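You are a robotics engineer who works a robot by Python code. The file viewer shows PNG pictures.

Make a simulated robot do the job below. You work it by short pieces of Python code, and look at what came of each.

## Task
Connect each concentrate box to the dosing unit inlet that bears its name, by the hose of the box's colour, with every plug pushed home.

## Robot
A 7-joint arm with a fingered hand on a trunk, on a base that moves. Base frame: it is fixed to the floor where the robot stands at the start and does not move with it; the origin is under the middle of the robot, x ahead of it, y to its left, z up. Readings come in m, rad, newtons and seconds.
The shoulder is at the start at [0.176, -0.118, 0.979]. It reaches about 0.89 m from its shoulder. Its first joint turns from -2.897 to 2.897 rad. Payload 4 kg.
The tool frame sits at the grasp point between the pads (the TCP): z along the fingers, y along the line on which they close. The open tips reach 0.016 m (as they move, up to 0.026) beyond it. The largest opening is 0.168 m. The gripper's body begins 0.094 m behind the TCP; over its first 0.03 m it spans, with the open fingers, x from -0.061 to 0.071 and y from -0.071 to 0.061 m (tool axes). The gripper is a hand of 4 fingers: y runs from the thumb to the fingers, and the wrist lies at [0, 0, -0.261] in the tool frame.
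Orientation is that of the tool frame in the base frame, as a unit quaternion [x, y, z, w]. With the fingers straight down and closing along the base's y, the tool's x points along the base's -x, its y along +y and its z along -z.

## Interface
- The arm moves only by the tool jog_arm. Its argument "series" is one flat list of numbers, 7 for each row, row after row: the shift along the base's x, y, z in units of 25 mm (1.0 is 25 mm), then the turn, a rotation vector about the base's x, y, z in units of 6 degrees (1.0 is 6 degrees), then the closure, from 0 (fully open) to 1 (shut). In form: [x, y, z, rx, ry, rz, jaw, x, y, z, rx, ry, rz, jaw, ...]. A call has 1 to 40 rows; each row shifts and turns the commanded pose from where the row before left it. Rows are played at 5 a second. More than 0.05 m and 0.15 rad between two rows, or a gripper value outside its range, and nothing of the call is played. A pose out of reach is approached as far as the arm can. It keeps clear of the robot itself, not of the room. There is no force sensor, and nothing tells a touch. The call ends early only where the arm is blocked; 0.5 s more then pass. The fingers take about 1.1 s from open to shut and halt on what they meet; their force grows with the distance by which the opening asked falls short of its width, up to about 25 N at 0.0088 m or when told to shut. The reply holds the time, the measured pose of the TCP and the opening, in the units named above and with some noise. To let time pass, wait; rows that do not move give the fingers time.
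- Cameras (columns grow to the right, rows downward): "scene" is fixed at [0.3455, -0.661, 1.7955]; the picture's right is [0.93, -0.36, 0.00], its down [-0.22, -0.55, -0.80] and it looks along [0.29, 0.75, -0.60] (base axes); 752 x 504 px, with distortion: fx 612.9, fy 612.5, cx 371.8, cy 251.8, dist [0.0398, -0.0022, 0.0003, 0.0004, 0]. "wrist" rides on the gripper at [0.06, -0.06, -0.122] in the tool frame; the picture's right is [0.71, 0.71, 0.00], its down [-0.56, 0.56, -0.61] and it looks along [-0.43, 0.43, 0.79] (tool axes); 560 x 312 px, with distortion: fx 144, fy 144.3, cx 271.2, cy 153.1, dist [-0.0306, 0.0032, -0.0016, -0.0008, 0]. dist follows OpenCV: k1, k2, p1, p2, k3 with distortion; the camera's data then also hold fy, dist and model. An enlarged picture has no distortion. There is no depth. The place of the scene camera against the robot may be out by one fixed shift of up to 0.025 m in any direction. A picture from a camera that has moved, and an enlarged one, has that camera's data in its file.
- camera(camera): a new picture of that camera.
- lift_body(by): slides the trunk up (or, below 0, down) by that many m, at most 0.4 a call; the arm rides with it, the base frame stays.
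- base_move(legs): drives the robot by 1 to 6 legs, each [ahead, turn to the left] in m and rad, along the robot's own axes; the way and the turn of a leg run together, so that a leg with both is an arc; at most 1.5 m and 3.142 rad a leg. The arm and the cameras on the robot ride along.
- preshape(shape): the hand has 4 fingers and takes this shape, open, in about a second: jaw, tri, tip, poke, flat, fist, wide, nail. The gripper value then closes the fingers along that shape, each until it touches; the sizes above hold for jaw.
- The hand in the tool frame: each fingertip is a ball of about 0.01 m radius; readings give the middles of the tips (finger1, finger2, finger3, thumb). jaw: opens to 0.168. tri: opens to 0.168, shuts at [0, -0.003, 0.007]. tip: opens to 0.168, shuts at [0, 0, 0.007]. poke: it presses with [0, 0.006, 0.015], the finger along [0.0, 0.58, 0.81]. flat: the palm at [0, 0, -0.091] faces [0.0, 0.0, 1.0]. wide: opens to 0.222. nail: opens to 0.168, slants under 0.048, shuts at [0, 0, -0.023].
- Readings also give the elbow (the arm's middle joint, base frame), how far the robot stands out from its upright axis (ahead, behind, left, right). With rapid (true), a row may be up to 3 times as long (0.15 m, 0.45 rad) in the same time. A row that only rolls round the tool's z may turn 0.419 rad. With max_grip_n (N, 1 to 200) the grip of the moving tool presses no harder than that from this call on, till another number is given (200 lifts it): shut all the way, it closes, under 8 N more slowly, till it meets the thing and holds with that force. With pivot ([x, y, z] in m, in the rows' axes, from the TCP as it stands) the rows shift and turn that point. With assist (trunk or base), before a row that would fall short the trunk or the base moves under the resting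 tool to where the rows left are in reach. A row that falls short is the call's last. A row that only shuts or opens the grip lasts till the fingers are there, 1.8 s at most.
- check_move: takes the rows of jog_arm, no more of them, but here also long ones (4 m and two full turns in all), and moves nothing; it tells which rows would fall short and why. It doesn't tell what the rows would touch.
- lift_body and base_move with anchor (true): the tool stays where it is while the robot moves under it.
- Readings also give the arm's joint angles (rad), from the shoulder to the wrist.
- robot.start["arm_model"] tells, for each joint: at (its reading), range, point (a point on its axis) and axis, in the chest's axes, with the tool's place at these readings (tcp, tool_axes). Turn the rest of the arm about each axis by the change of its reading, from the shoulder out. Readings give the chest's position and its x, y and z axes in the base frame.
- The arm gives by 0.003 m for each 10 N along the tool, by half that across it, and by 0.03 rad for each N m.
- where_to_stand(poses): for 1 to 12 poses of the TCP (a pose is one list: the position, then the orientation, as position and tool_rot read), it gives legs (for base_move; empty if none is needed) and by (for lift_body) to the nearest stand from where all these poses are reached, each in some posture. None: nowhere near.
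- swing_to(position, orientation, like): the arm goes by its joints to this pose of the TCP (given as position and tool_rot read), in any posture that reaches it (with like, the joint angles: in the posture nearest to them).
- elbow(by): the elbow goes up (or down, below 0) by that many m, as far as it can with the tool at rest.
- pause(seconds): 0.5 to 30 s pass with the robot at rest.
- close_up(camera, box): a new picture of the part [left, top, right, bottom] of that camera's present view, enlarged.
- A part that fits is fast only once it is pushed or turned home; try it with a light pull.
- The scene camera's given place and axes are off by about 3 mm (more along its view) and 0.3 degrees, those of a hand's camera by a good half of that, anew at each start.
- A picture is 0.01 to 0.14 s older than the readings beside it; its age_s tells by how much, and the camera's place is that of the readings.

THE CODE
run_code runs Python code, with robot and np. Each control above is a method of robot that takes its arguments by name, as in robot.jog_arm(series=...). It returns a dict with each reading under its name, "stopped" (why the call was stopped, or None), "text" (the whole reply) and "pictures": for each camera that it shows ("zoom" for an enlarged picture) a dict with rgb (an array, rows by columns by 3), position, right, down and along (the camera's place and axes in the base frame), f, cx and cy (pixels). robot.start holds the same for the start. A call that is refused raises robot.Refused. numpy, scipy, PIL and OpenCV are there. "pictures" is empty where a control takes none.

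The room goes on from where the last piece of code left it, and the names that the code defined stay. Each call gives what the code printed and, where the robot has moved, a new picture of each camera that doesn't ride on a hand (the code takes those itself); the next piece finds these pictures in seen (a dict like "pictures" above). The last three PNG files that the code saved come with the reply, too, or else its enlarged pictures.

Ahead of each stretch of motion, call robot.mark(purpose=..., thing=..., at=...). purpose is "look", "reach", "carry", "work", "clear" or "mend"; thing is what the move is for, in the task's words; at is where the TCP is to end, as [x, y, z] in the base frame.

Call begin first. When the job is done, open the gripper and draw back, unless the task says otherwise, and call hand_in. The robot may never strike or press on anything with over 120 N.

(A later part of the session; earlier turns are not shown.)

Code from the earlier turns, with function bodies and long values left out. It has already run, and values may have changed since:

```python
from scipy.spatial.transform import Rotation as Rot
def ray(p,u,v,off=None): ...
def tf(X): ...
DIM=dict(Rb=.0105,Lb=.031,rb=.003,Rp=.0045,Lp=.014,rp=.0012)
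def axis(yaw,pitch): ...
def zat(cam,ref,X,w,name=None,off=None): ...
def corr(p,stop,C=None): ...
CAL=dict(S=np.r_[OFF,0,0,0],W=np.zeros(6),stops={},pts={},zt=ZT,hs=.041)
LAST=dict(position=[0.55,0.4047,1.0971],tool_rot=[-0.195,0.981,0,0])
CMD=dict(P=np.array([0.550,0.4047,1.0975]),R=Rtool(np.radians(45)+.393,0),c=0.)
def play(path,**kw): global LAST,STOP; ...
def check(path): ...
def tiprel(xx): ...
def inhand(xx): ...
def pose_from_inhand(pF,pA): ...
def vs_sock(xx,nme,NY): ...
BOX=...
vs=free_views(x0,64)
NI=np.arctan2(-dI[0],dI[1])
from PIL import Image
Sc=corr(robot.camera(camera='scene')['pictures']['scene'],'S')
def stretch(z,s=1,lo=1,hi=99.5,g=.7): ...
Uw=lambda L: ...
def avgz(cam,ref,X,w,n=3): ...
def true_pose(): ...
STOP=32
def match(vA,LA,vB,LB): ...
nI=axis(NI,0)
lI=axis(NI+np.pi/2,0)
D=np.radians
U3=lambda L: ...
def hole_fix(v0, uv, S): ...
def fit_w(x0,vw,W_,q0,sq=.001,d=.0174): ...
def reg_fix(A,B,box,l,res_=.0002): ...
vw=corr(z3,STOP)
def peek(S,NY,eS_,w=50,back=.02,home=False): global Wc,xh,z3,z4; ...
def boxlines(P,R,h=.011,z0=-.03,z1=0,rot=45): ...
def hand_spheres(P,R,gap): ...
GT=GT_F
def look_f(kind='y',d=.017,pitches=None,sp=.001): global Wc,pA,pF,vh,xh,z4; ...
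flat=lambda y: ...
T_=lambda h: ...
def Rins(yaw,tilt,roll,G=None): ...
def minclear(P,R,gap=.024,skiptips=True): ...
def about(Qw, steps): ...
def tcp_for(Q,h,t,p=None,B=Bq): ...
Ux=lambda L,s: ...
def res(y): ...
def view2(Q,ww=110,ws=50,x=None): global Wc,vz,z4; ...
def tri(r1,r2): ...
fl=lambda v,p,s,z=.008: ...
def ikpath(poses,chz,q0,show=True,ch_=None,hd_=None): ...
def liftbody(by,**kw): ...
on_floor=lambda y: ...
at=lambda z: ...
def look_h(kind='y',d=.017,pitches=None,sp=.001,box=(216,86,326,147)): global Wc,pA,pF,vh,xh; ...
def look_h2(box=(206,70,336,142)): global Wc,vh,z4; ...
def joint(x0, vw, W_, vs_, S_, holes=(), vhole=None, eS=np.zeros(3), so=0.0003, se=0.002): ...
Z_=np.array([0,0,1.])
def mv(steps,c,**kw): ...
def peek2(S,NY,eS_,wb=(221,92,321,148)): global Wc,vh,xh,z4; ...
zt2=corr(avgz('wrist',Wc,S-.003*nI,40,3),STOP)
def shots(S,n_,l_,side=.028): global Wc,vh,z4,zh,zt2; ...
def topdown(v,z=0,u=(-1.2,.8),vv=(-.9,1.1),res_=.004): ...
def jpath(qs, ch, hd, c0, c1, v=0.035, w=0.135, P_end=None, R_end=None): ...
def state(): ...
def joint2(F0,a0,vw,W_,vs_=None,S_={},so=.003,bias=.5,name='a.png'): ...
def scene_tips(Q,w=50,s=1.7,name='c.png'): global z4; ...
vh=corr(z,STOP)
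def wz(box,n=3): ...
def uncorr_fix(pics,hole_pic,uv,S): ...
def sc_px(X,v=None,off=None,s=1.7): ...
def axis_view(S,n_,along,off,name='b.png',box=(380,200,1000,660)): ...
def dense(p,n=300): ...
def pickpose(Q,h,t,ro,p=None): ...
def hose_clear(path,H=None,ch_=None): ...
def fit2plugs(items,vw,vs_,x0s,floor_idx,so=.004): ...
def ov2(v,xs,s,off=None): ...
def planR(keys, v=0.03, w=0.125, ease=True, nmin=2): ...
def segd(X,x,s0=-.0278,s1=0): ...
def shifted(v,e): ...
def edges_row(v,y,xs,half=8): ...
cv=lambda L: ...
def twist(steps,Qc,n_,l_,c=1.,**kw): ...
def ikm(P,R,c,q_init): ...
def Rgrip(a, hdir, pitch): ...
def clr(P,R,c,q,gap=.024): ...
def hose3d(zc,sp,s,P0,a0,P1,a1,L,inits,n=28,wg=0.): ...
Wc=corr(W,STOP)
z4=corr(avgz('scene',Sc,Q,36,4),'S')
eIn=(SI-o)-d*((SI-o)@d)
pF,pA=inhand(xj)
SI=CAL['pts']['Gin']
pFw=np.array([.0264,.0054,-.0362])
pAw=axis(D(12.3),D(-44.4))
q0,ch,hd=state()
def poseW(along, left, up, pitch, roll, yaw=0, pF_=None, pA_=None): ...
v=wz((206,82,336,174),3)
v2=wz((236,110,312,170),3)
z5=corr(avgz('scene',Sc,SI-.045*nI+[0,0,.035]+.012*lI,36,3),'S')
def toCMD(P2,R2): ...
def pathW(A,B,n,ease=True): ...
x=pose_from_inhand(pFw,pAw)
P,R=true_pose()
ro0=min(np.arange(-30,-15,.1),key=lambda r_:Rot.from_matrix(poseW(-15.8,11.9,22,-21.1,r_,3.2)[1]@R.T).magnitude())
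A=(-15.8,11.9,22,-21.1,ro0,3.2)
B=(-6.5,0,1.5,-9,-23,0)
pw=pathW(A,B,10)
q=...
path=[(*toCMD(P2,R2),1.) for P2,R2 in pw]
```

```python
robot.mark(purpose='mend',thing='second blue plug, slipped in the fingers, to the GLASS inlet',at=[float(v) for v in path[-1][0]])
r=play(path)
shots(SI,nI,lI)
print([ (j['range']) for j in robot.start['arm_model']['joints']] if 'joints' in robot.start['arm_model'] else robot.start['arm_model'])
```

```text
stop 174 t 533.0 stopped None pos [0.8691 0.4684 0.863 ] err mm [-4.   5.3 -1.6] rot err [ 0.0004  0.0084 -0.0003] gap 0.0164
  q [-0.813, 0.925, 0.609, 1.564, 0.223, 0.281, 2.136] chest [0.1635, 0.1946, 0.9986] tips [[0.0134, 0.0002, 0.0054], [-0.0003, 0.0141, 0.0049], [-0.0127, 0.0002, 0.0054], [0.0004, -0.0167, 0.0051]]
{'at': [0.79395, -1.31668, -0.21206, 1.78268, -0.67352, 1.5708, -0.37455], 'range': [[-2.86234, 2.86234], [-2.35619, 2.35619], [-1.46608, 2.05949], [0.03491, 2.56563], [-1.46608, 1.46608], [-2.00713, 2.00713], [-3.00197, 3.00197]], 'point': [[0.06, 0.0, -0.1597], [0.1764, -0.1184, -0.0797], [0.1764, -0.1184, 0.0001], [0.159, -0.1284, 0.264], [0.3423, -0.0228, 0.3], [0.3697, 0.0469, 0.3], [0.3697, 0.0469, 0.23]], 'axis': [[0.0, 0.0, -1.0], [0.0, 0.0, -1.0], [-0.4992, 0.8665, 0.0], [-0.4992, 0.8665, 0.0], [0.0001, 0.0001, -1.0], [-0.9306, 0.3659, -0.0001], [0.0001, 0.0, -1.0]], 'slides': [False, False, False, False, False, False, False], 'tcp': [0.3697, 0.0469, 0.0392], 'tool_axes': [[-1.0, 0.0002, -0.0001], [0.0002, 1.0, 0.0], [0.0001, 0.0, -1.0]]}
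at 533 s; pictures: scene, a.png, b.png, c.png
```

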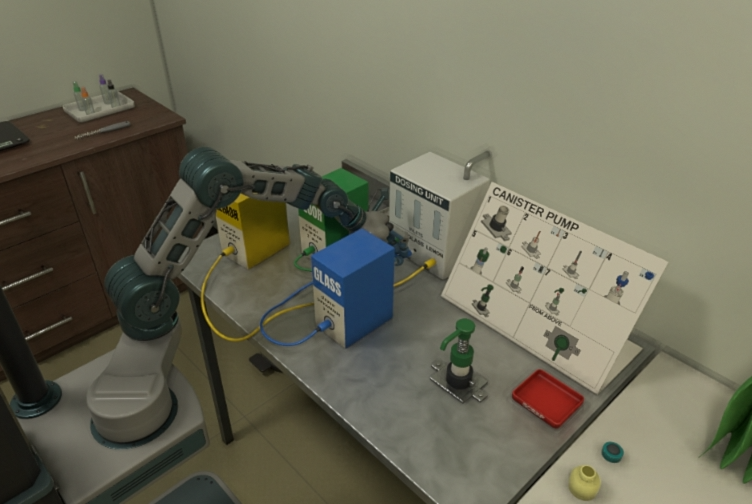

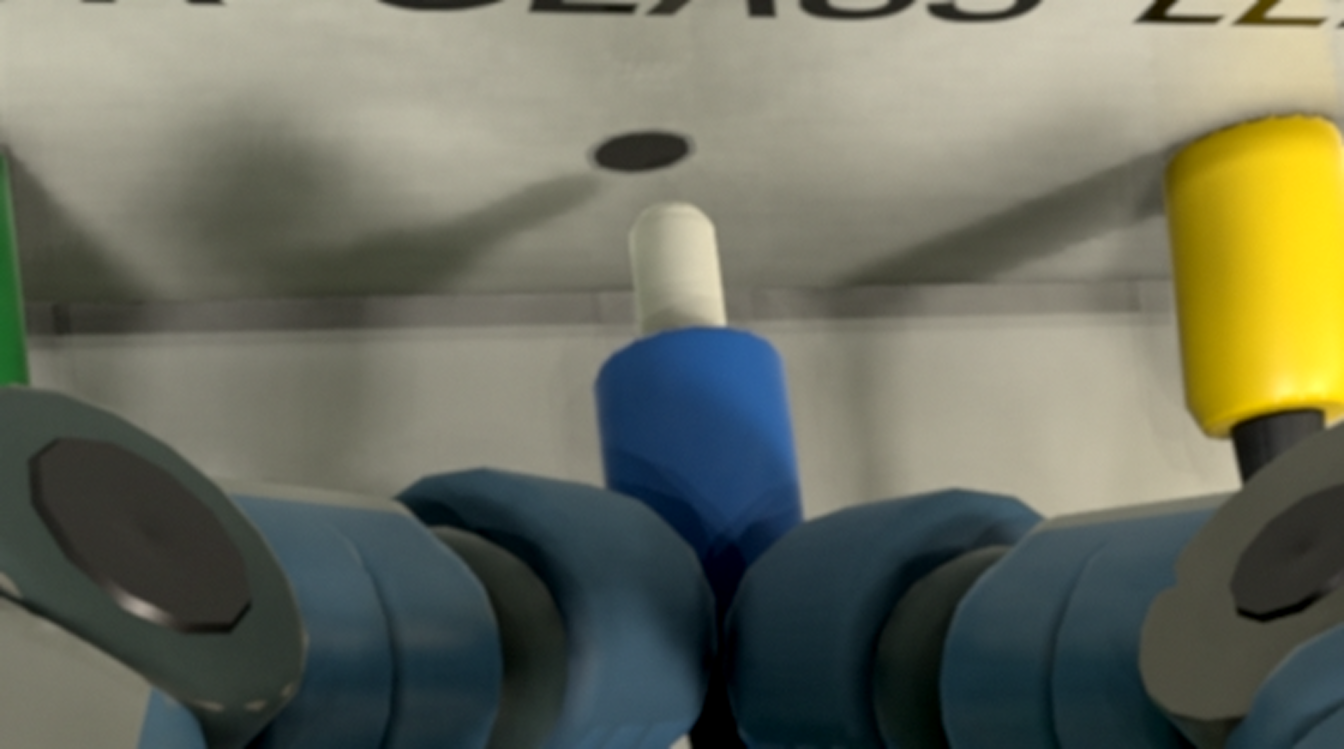

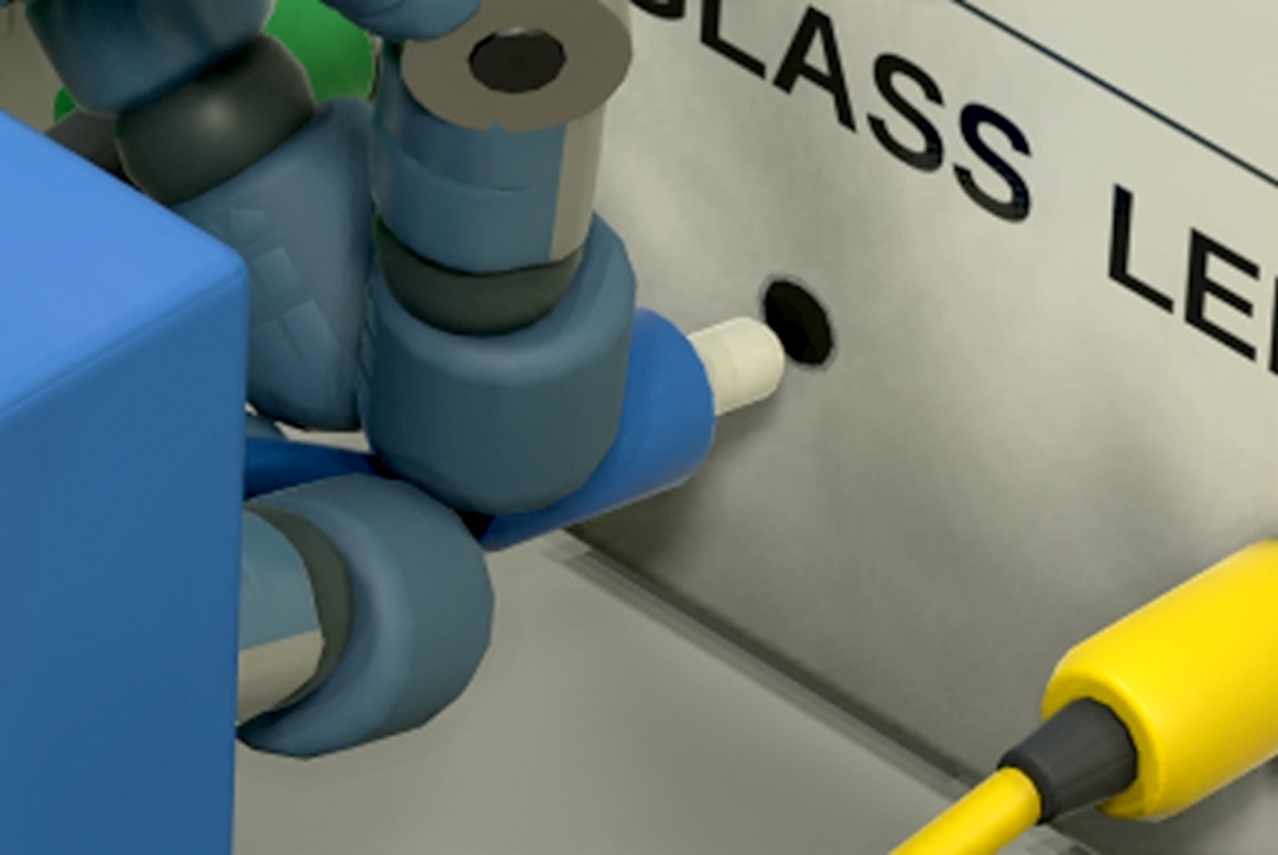

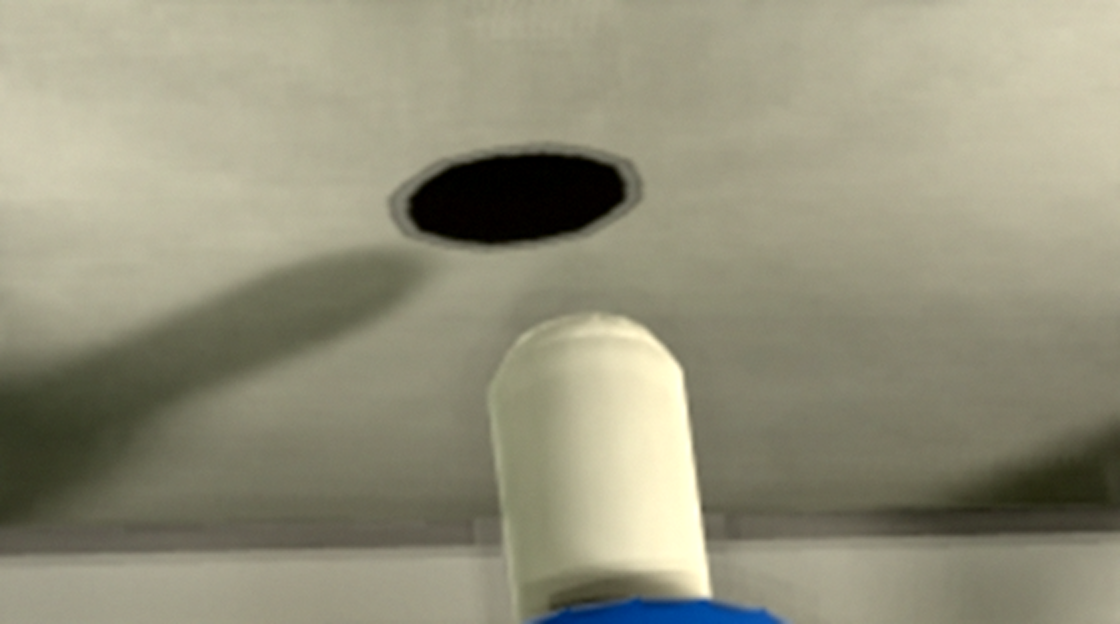

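```python
ztc=hole_fix(zat('wrist',Wc,SI-.003*nI,40) if False else None,None,None) if False else None
def reshots(uv_t,uv_s):
    # raw pictures, then fix both cameras on the hole
    global vw,vs,eIn
    CAL['stops'].pop(STOP,None)
    o,d=ray(zt2,*uv_t); e=(SI-o)-d*((SI-o)@d); E=np.zeros(6); E[:3]=e; CAL['stops'][STOP]=E; print('hole fix',(e*1e3).round(1))
    vw=shifted(vh,e)
    o,d=ray(z4,*uv_s); eIn=(SI-o)-d*((SI-o)@d); print('scene off',(eIn*1e3).round(2)); vs=shifted(z4,eIn)
reshots(Ux([516,197],2.),Ux([797,322],1.7))
W_={'sil':Ux([(596,390),(600,440),(605,485),(786,380),(794,440),(802,510),(620,352),(660,331),(700,326),(740,330),(770,343)],2.4),
    'pin':Ux([(630,245),(634,290),(639,325),(716,235),(721,280),(725,320),(650,208),(675,202),(700,208)],2.4)}
S_={'sil':Ux([(520,541),(600,514),(680,484),(705,457),(715,420),(710,380),(690,340),(665,318),(645,309)],1.7),
    'pin':Ux([(700,330),(735,317),(725,413),(760,400),(775,335),(784,360),(778,385)],1.7)}
x0=pose_from_inhand(pFw,pAw); vs_sock(x0,'Gin',NI)
x,off=joint2(x0[:3],axis(x0[3],x0[4]),vw,W_,vs,S_,so=.0002)
vs_sock(x,'Gin',NI); pFn,pAn=inhand(x); tiprel(x)
```

```text
hole fix [-0.9 -1.6 -0.3]
scene off [ 0.01 -0.    0.01]
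tip vs socket mm: along -6.4 left -0.6 up 1.7 | yaw 0.2 pitch -9.0
rms 0.37 scene off [ 0.1 -0. ] bias [0.6 0.7] sd mm [0.15 0.09 0.25]
tip vs socket mm: along -7.0 left -1.8 up 0.8 | yaw -1.8 pitch -9.4
in hand: F [ 0.0254  0.0049 -0.0366] yaw 10.0 pitch -45.5
  tip along -0.0351 lat -0.0075 up 0.0123
  tip along -0.0490 lat -0.0093 up -0.0013
  tip along -0.0456 lat 0.0085 up -0.0055
  tip along -0.0309 lat 0.0132 up 0.0093
at 533 s; pictures: a.png
```

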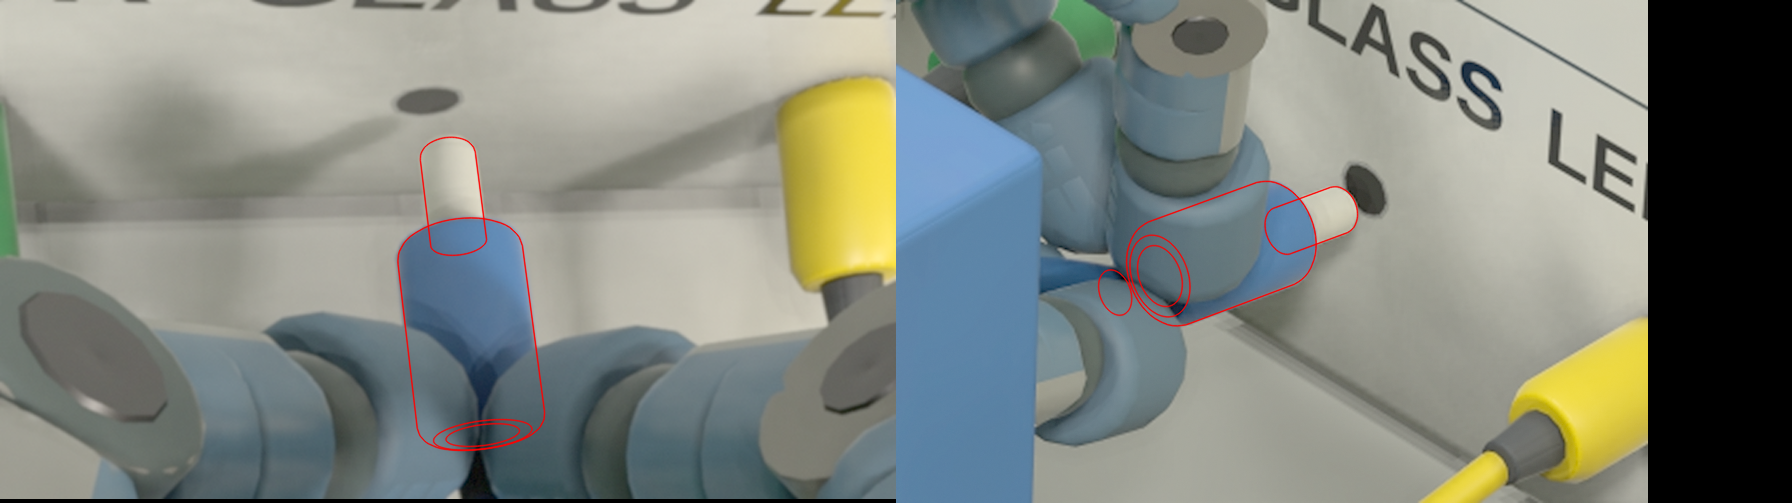

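```python
pFw,pAw=pFn.copy(),pAn.copy()
def curW(x):
    T=x[:3]+DIM['Lp']*axis(x[3],x[4]); d=T-SI; P,R=true_pose()
    a=[1e3*d@nI,1e3*d@lI,1e3*d[2],np.degrees(x[4]),0,np.degrees(x[3]-NI)]
    a[4]=min(np.arange(-40,-5,.1),key=lambda r_:Rot.from_matrix(poseW(a[0],a[1],a[2],a[3],r_,a[5])[1]@R.T).magnitude()); return np.array(a)
A=curW(x); print(A); B=(-1.5,0.2,0,-5,-24,0)
pw=pathW(A,B,4); q=state()[0]
for P2,R2 in pw:
    q,e,w=clr(P2,R2,ch,q,gap=.012); print(tf(P2).round(3),q.round(2),w)
path=[(*toCMD(P2,R2),1.) for P2,R2 in pw]
r=play(path); shots(SI,nI,lI)
```

```text
[ -7.0032  -1.8051   0.8115  -9.4274 -21.5     -1.7779]
[0.982 0.103 0.861] [-0.82  0.94  0.61  1.58  0.22  0.25  2.13] {'blue': (10, 'knuckle'), 'green': (33, 'wrist'), 'du': (33, 'mid'), 'table': (34, 'tip'), 'gplug': (33, 'mid'), 'yplug': (29, 'tip')}
[0.983 0.104 0.859] [-0.83  0.95  0.61  1.6   0.21  0.19  2.12] {'blue': (10, 'knuckle'), 'green': (30, 'wrist'), 'du': (34, 'mid'), 'table': (32, 'tip'), 'gplug': (31, 'mid'), 'yplug': (29, 'mid')}
[0.984 0.104 0.857] [-0.85  0.97  0.62  1.63  0.21  0.14  2.12] {'blue': (10, 'knuckle'), 'green': (28, 'wrist'), 'du': (34, 'mid'), 'table': (30, 'tip'), 'gplug': (29, 'mid'), 'yplug': (25, 'mid')}
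[0.985 0.104 0.857] [-0.85  0.97  0.62  1.63  0.21  0.11  2.11] {'blue': (9, 'knuckle'), 'green': (27, 'wrist'), 'du': (34, 'tip'), 'table': (28, 'mid'), 'gplug': (28, 'mid'), 'yplug': (24, 'mid')}
stop 175 t 534.1 stopped None pos [0.872  0.4705 0.8545] err mm [-4.9  5.3 -4.8] rot err [-0.0025  0.0044 -0.0026] gap 0.0164
  q [-0.853, 0.965, 0.621, 1.632, 0.22, 0.112, 2.121] chest [0.1635, 0.1946, 0.9986] tips [[0.0134, 0.0002, 0.0054], [-0.0003, 0.0141, 0.0049], [-0.0127, 0.0002, 0.0054], [-0.0007, -0.0154, 0.0052]]
at 534 s; pictures: scene, a.png, b.png, c.png
```

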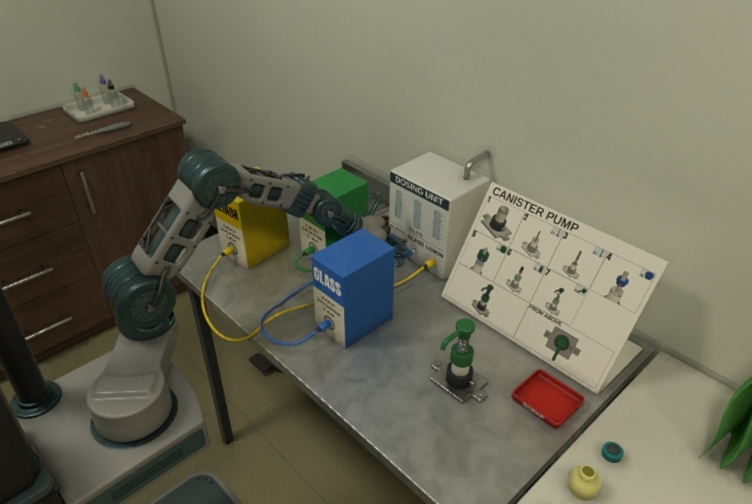

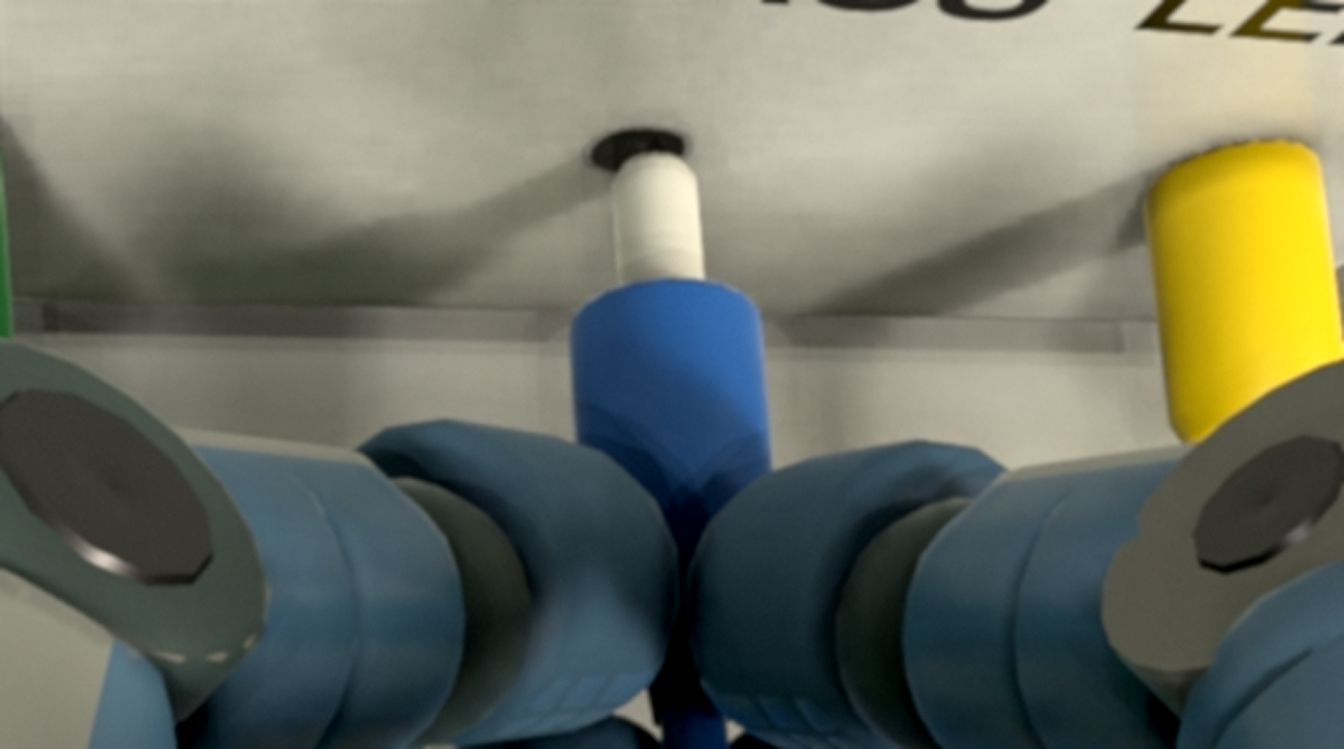

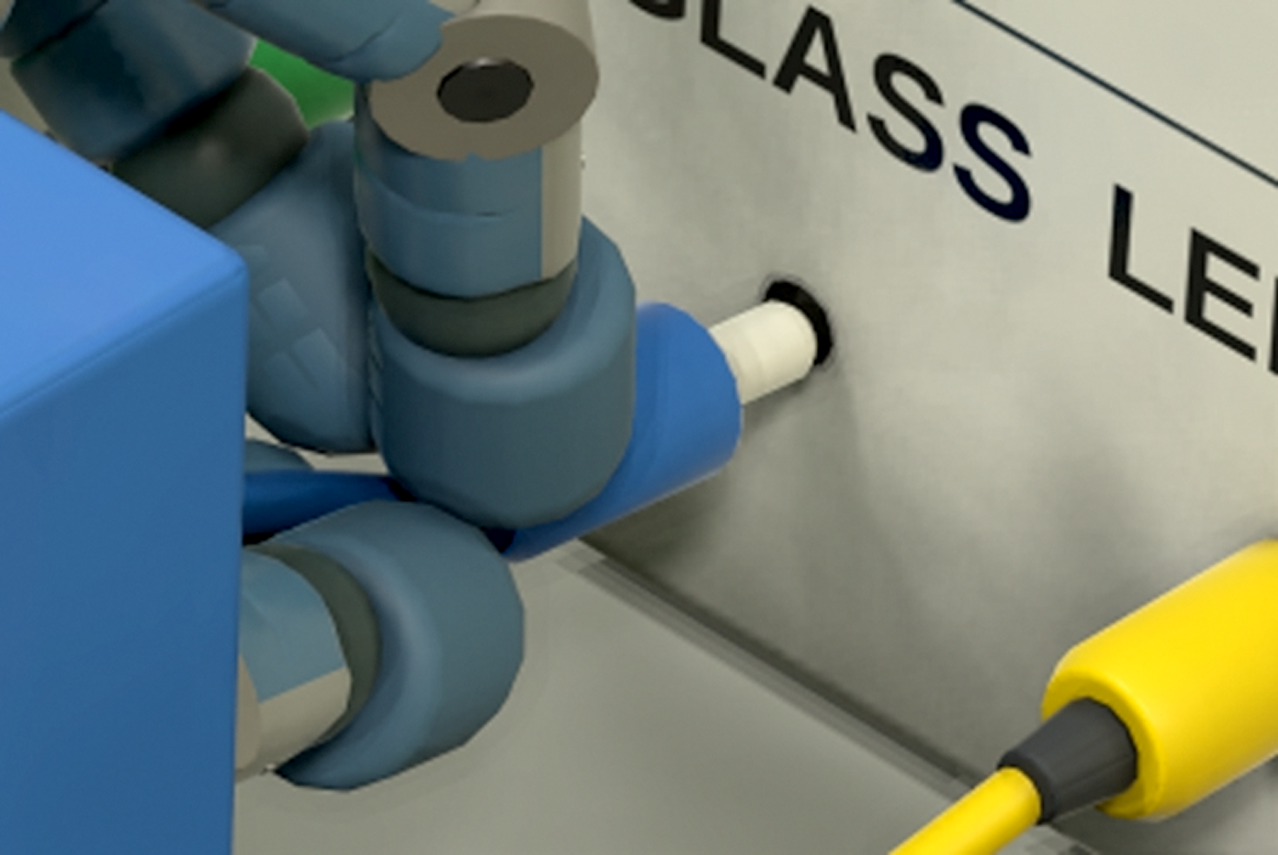

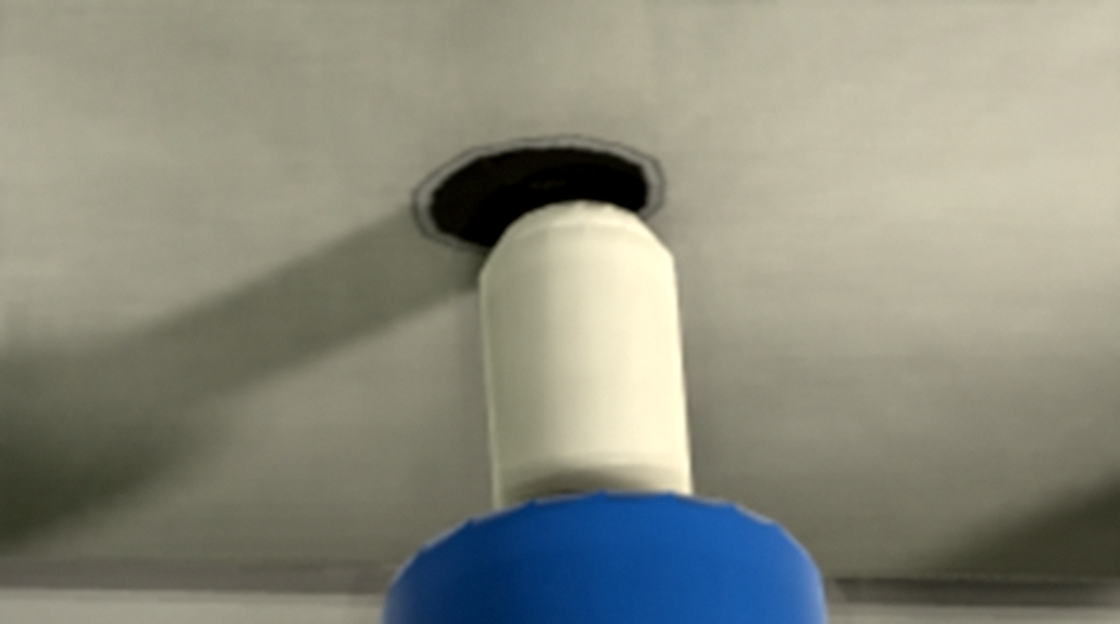

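```python
reshots(Ux([539,193],2.),Ux([797,322],1.7))
W_={'sil':Ux([(571,335),(574,390),(578,435),(763,325),(767,390),(771,460),(595,300),(635,282),(670,279),(710,282),(745,296)],2.4),
    'pin':Ux([(612,195),(615,240),(618,276),(698,185),(701,230),(705,275),(632,158),(657,152),(682,158)],2.4)}
S_={'sil':Ux([(540,551),(620,513),(700,474),(730,450),(742,415),(736,378),(712,333),(685,311),(655,302)],1.7),
    'pin':Ux([(720,324),(760,304),(750,401),(795,379),(795,307),(812,330),(815,355)],1.7)}
x0=pose_from_inhand(pFw,pAw); vs_sock(x0,'Gin',NI)
x,off=joint2(x0[:3],axis(x0[3],x0[4]),vw,W_,vs,S_,so=.0002)
vs_sock(x,'Gin',NI); pFn,pAn=inhand(x); tiprel(x)
axis_view(SI,nI,-1.5,eIn,'b.png',box=(480,200,1000,600))
```

```text
hole fix [-1.  -1.6 -0.4]
scene off [ 0.01 -0.    0.01]
tip vs socket mm: along -2.0 left 0.5 up -0.8 | yaw -0.1 pitch -4.8
rms 0.47 scene off [-0.2  0.1] bias [ 0.4 -0. ] sd mm [0.17 0.09 0.24]
tip vs socket mm: along -2.3 left -1.3 up 0.2 | yaw -2.8 pitch -4.3
in hand: F [ 0.0257  0.0035 -0.0362] yaw 6.2 pitch -46.1
  tip along -0.0344 lat -0.0073 up 0.0122
  tip along -0.0482 lat -0.0105 up -0.0012
  tip along -0.0458 lat 0.0073 up -0.0063
  tip along -0.0323 lat 0.0129 up 0.0069
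at 534 s; pictures: a.png, b.png
```

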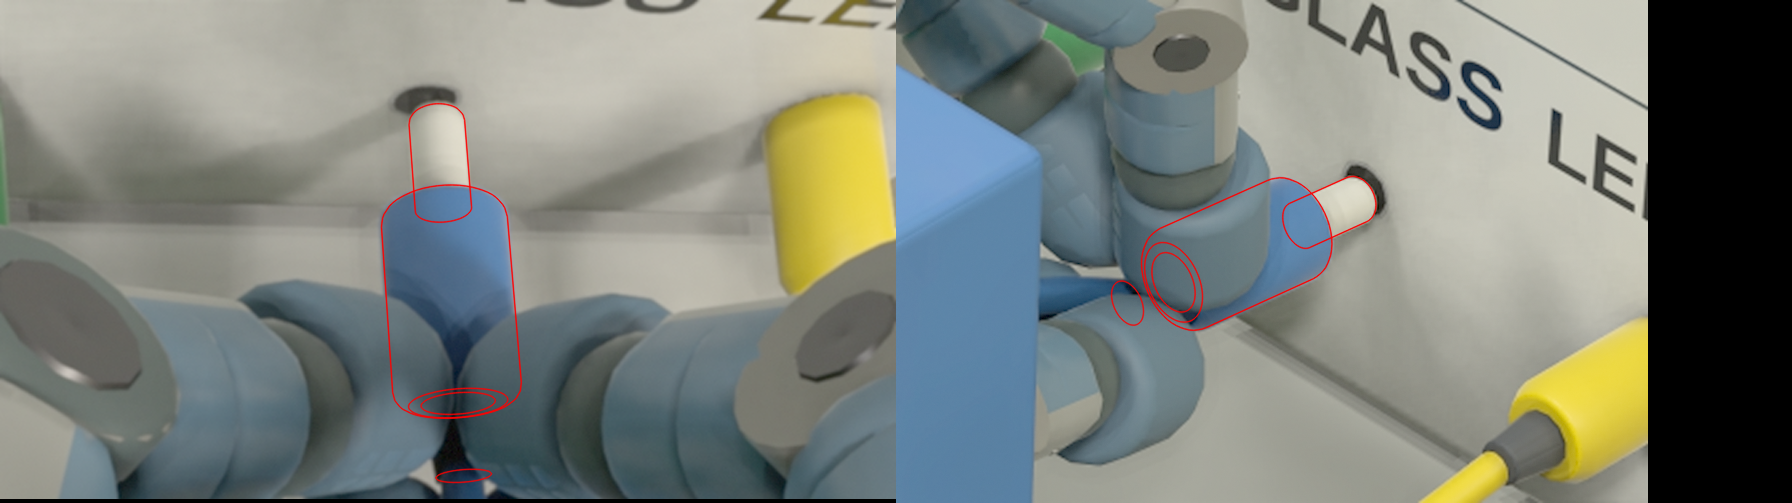

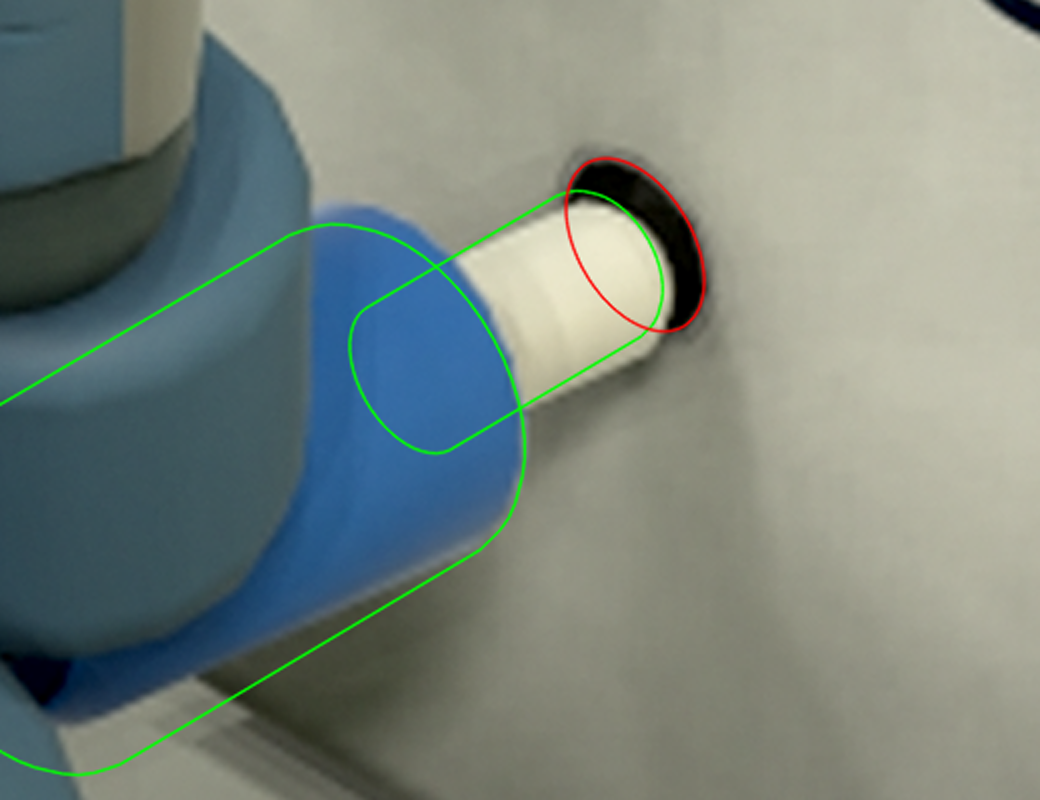

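```python
pFw,pAw=pFn.copy(),pAn.copy()
A=curW(x); print(A); ro=A[4]
keys=[(-2.2,.1,.3,-4.1,ro,-2),(-1.7,.7,.4,-4,ro,-1.5),(-.7,.7,.4,-3.8,ro,-1.3),(.6,.6,.3,-3.5,ro,-1.1),(2,.5,.2,-3.2,ro,-1),(3.3,.4,.1,-3,ro,-1),(4.2,.4,.1,-3,ro,-1)]
pw=[poseW(*k) for k in keys]; q=state()[0]
for P2,R2 in pw:
    q,e,w=clr(P2,R2,ch,q,gap=.012); print(tf(P2).round(4),q.round(2),w)
path=[(*toCMD(P2,R2),1.) for P2,R2 in pw]
robot.mark(purpose='work',thing='second blue plug into the GLASS inlet',at=[float(v) for v in path[-1][0]])
r=play(path); shots(SI,nI,lI)
```

```text
[ -2.2946  -1.2591   0.207   -4.2611 -21.5     -2.8207]
[0.9846 0.1048 0.8556] [-0.85  0.98  0.62  1.65  0.2   0.09  2.11] {'blue': (8, 'knuckle'), 'green': (28, 'wrist'), 'du': (34, 'tip'), 'table': (27, 'mid'), 'gplug': (27, 'mid'), 'yplug': (23, 'mid')}
[0.9851 0.1049 0.8556] [-0.85  0.98  0.62  1.65  0.19  0.09  2.1 ] {'blue': (9, 'knuckle'), 'green': (29, 'wrist'), 'du': (34, 'tip'), 'table': (27, 'mid'), 'gplug': (28, 'mid'), 'yplug': (23, 'mid')}
[0.986  0.1047 0.8554] [-0.85  0.98  0.62  1.65  0.18  0.08  2.1 ] {'blue': (9, 'knuckle'), 'green': (29, 'wrist'), 'du': (33, 'tip'), 'table': (26, 'mid'), 'gplug': (28, 'mid'), 'yplug': (22, 'mid')}
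[0.9873 0.1044 0.855 ] [-0.85  0.98  0.62  1.65  0.18  0.07  2.09] {'blue': (10, 'knuckle'), 'green': (30, 'wrist'), 'du': (32, 'tip'), 'table': (26, 'mid'), 'gplug': (28, 'mid'), 'yplug': (21, 'mid')}
[0.9886 0.1042 0.8546] [-0.85  0.98  0.62  1.65  0.18  0.06  2.09] {'blue': (11, 'knuckle'), 'green': (29, 'wrist'), 'du': (30, 'tip'), 'table': (25, 'mid'), 'gplug': (27, 'mid'), 'yplug': (20, 'mid')}
[0.9899 0.1041 0.8543] [-0.85  0.98  0.63  1.65  0.18  0.06  2.1 ] {'blue': (12, 'knuckle'), 'green': (29, 'wrist'), 'du': (29, 'tip'), 'table': (25, 'mid'), 'gplug': (27, 'mid'), 'yplug': (19, 'mid')}
[0.9908 0.1041 0.8543] [-0.84  0.98  0.63  1.65  0.18  0.06  2.1 ] {'blue': (13, 'knuckle'), 'green': (28, 'wrist'), 'du': (28, 'tip'), 'table': (25, 'mid'), 'gplug': (26, 'mid'), 'yplug': (19, 'mid')}
stop 176 t 536.0 stopped None pos [0.8781 0.4725 0.8544] err mm [-4.6  5.1 -3.5] rot err [ 0.0016  0.0048 -0.0025] gap 0.016
  q [-0.841, 0.976, 0.627, 1.642, 0.178, 0.07, 2.1] chest [0.1633, 0.1945, 0.9986] tips [[0.0134, 0.0002, 0.0054], [-0.0003, 0.0141, 0.0049], [-0.0127, 0.0002, 0.0054], [-0.0007, -0.0154, 0.0052]]
at 536 s; pictures: scene, a.png, b.png, c.png
```

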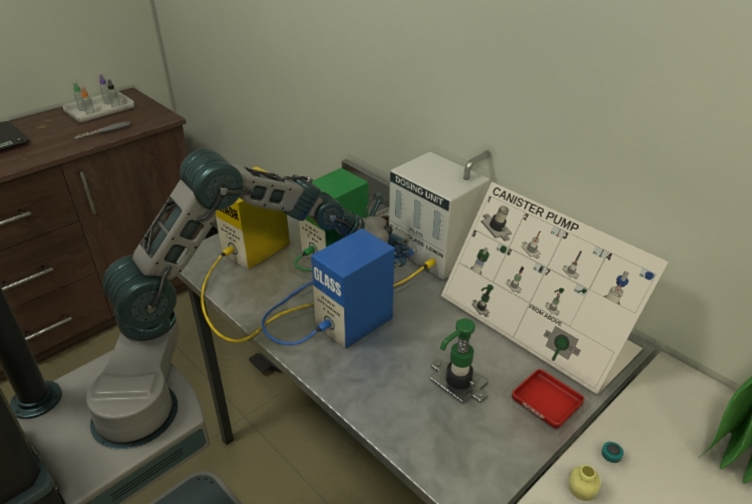

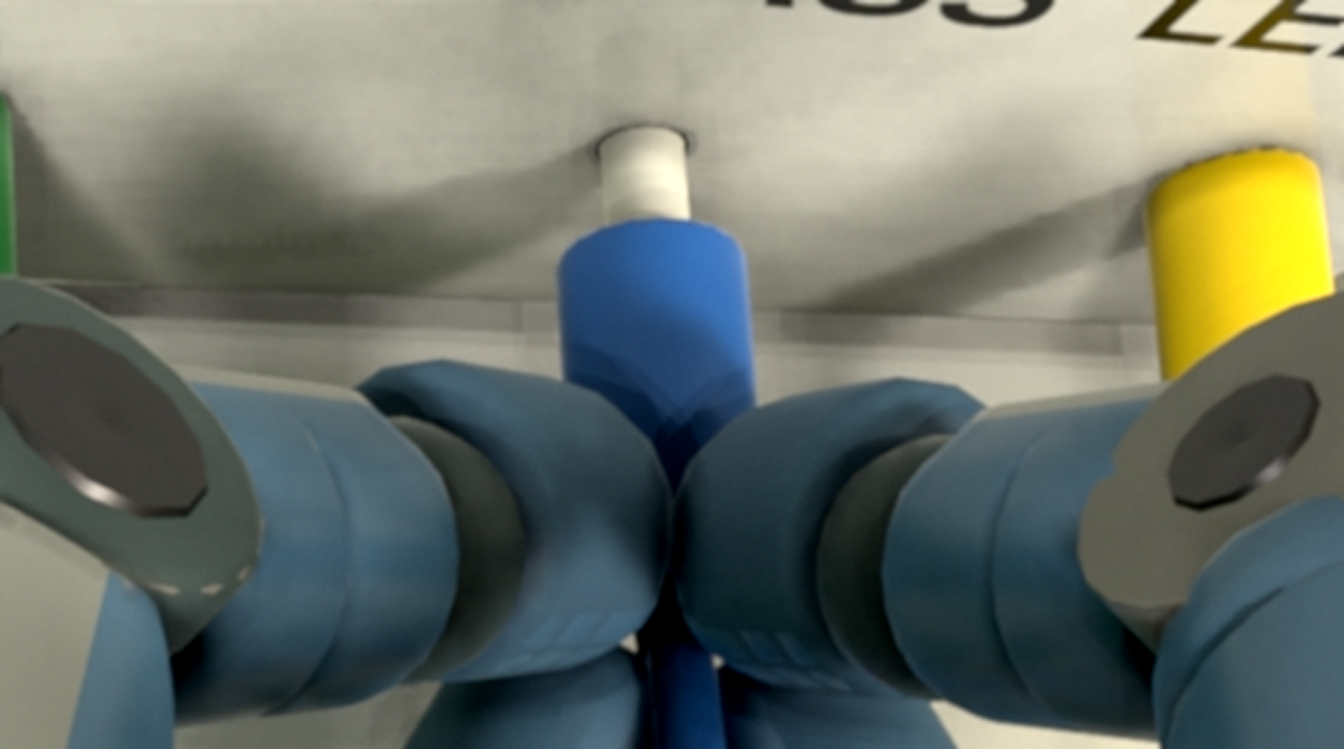

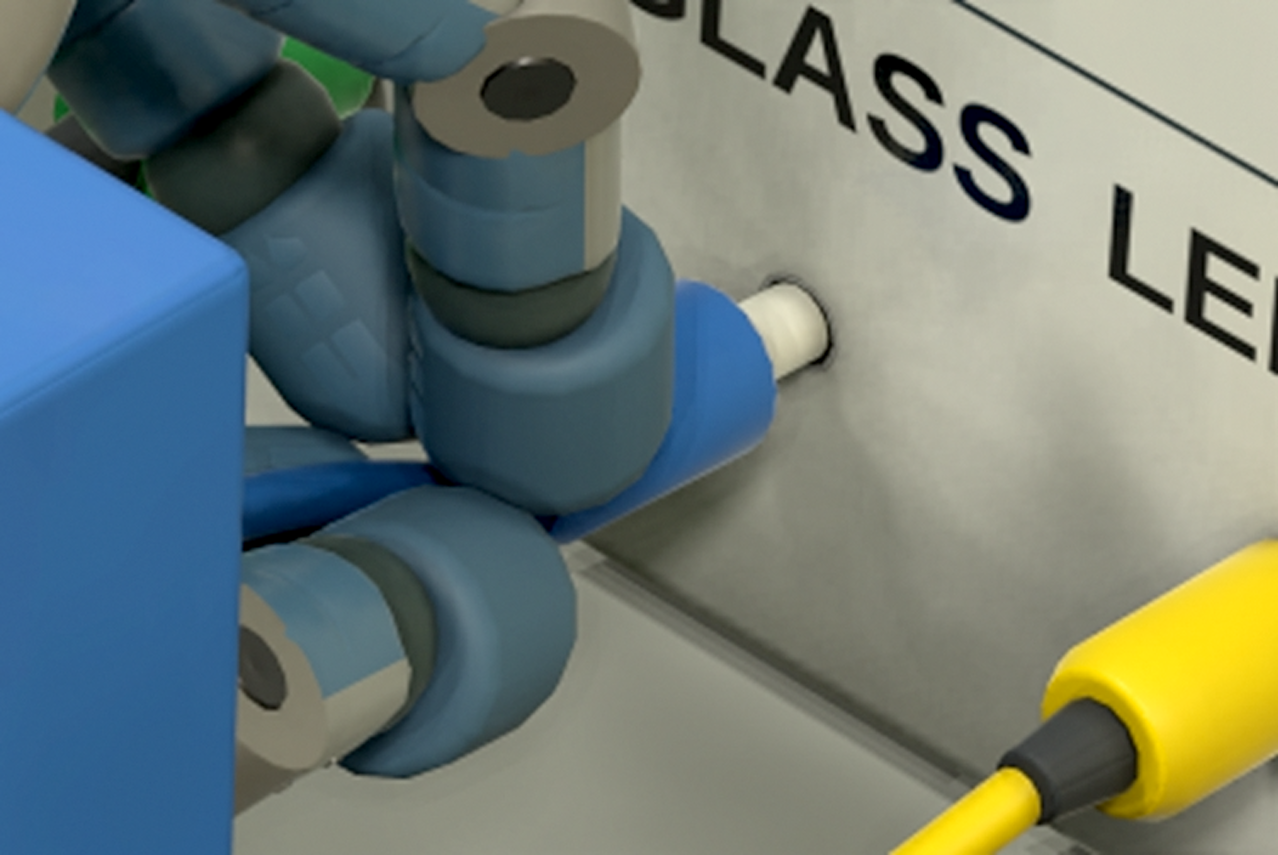

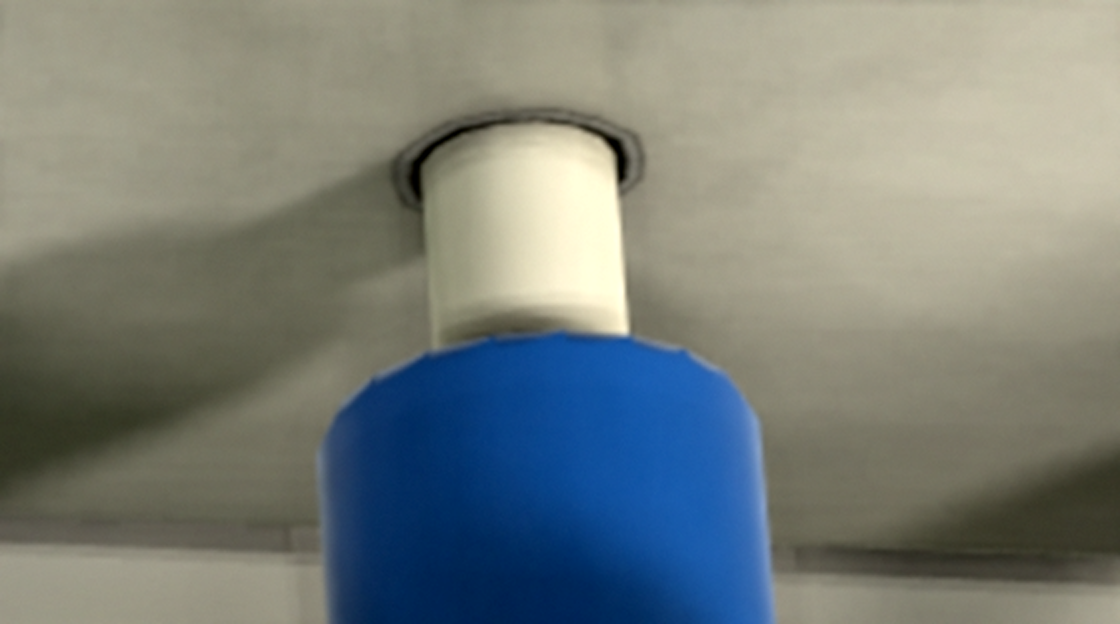

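```python
reshots(Ux([519,167],2.),Ux([797,322],1.7))
W_={'sil':Ux([(558,275),(561,330),(564,375),(749,265),(753,330),(756,400),(582,240),(620,222),(660,218),(700,222),(731,236)],2.4),
    'pin':Ux([(600,165),(603,215),(687,155),(690,212)],2.4)}
S_={'sil':Ux([(590,529),(660,494),(740,452),(764,430),(776,395),(770,357),(745,311),(720,290),(692,281)],1.7),
    'pin':Ux([(750,297),(770,287),(782,377),(808,364)],1.7)}
x0=pose_from_inhand(pFw,pAw); vs_sock(x0,'Gin',NI)
x,off=joint2(x0[:3],axis(x0[3],x0[4]),vw,W_,vs,S_,so=.0002)
vs_sock(x,'Gin',NI); pFn,pAn=inhand(x); tiprel(x)
axis_view(SI,nI,4,eIn,'b.png',box=(480,200,1000,600))
```

```text
hole fix [-1.6 -2.5 -0.7]
scene off [ 0.01 -0.    0.01]
tip vs socket mm: along 3.2 left 0.1 up 1.2 | yaw -1.1 pitch -3.0
rms 0.40 scene off [-0.1  0.1] bias [0.6 0.8] sd mm [0.2  0.1  0.25]
tip vs socket mm: along 3.0 left -0.1 up -0.1 | yaw -1.2 pitch -3.6
in hand: F [ 0.0248  0.0037 -0.0368] yaw 6.4 pitch -46.6
  tip along -0.0344 lat -0.0073 up 0.0129
  tip along -0.0481 lat -0.0105 up -0.0007
  tip along -0.0456 lat 0.0073 up -0.0056
  tip along -0.0322 lat 0.0130 up 0.0077
at 536 s; pictures: a.png, b.png
```

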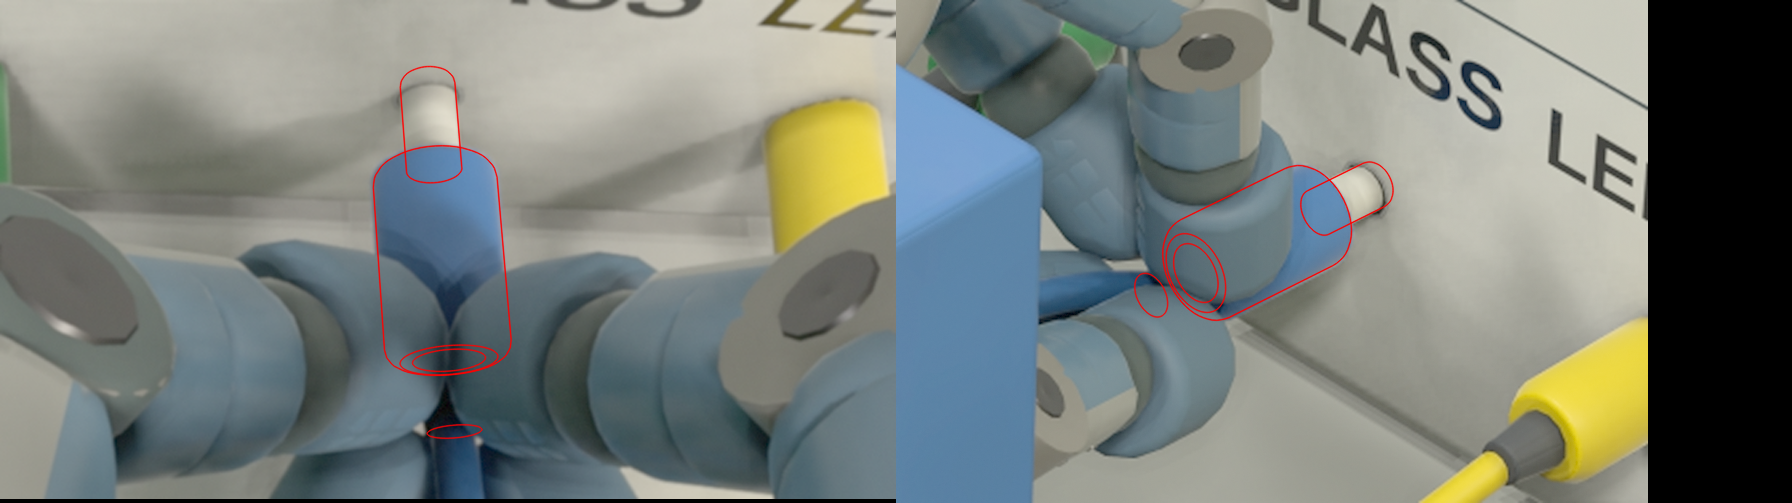

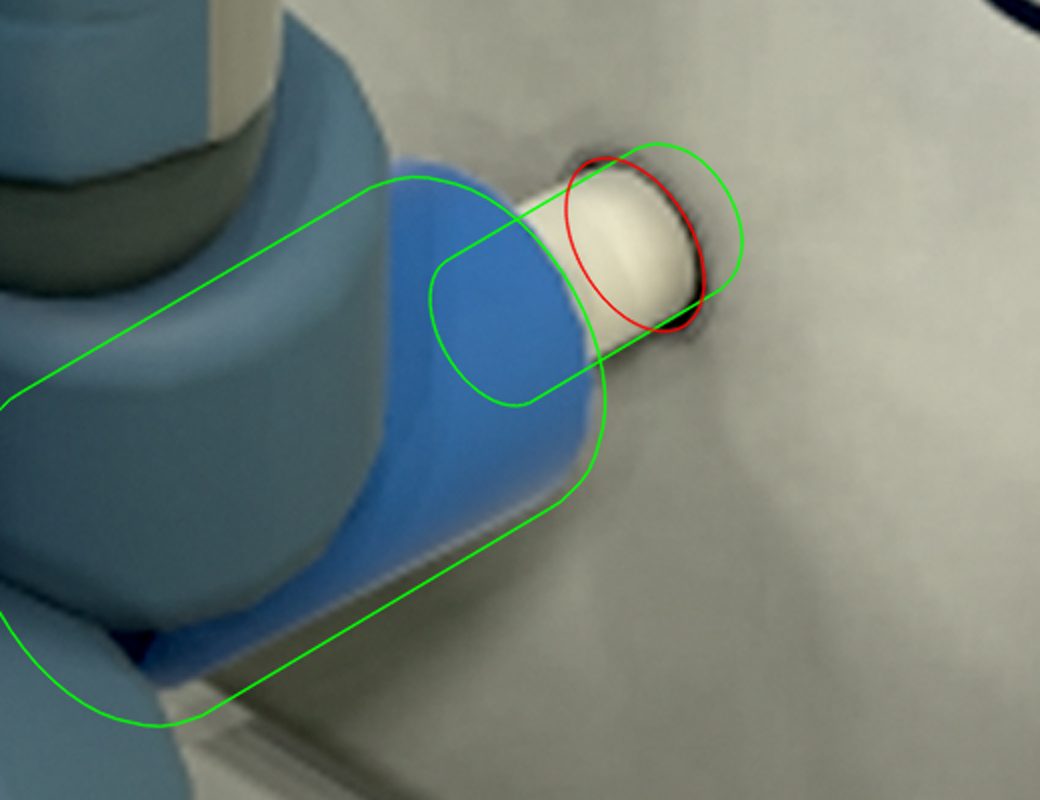

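```python
pFw,pAw=pFn.copy(),pAn.copy(); nn_,ll_=nI,lI
r=mv([(1.2,-.1,-.5),(2.6,-.3,-1.1),(4,-.5,-1.6),(5.4,-.6,-2),(6.7,-.7,-2.2),(7.9,-.7,-2.3),(9,-.7,-2.3)],1.); shots(SI,nI,lI)
axis_view(SI,nI,10,eIn,'b.png',box=(380,150,1000,640))
```

```text
stop 177 t 537.5 stopped None pos [0.883  0.4754 0.8542] err mm [-8.3  5.3 -1.4] rot err [ 0.0016  0.0048 -0.0025] gap 0.0159
  q [-0.829, 0.955, 0.646, 1.613, 0.183, 0.08, 2.101] chest [0.1626, 0.1944, 0.9989] tips [[0.0134, 0.0002, 0.0054], [-0.0001, 0.0127, 0.0048], [-0.0127, 0.0002, 0.0054], [-0.0001, -0.0148, 0.0053]]
at 538 s; pictures: scene, a.png, c.png, b.png
```

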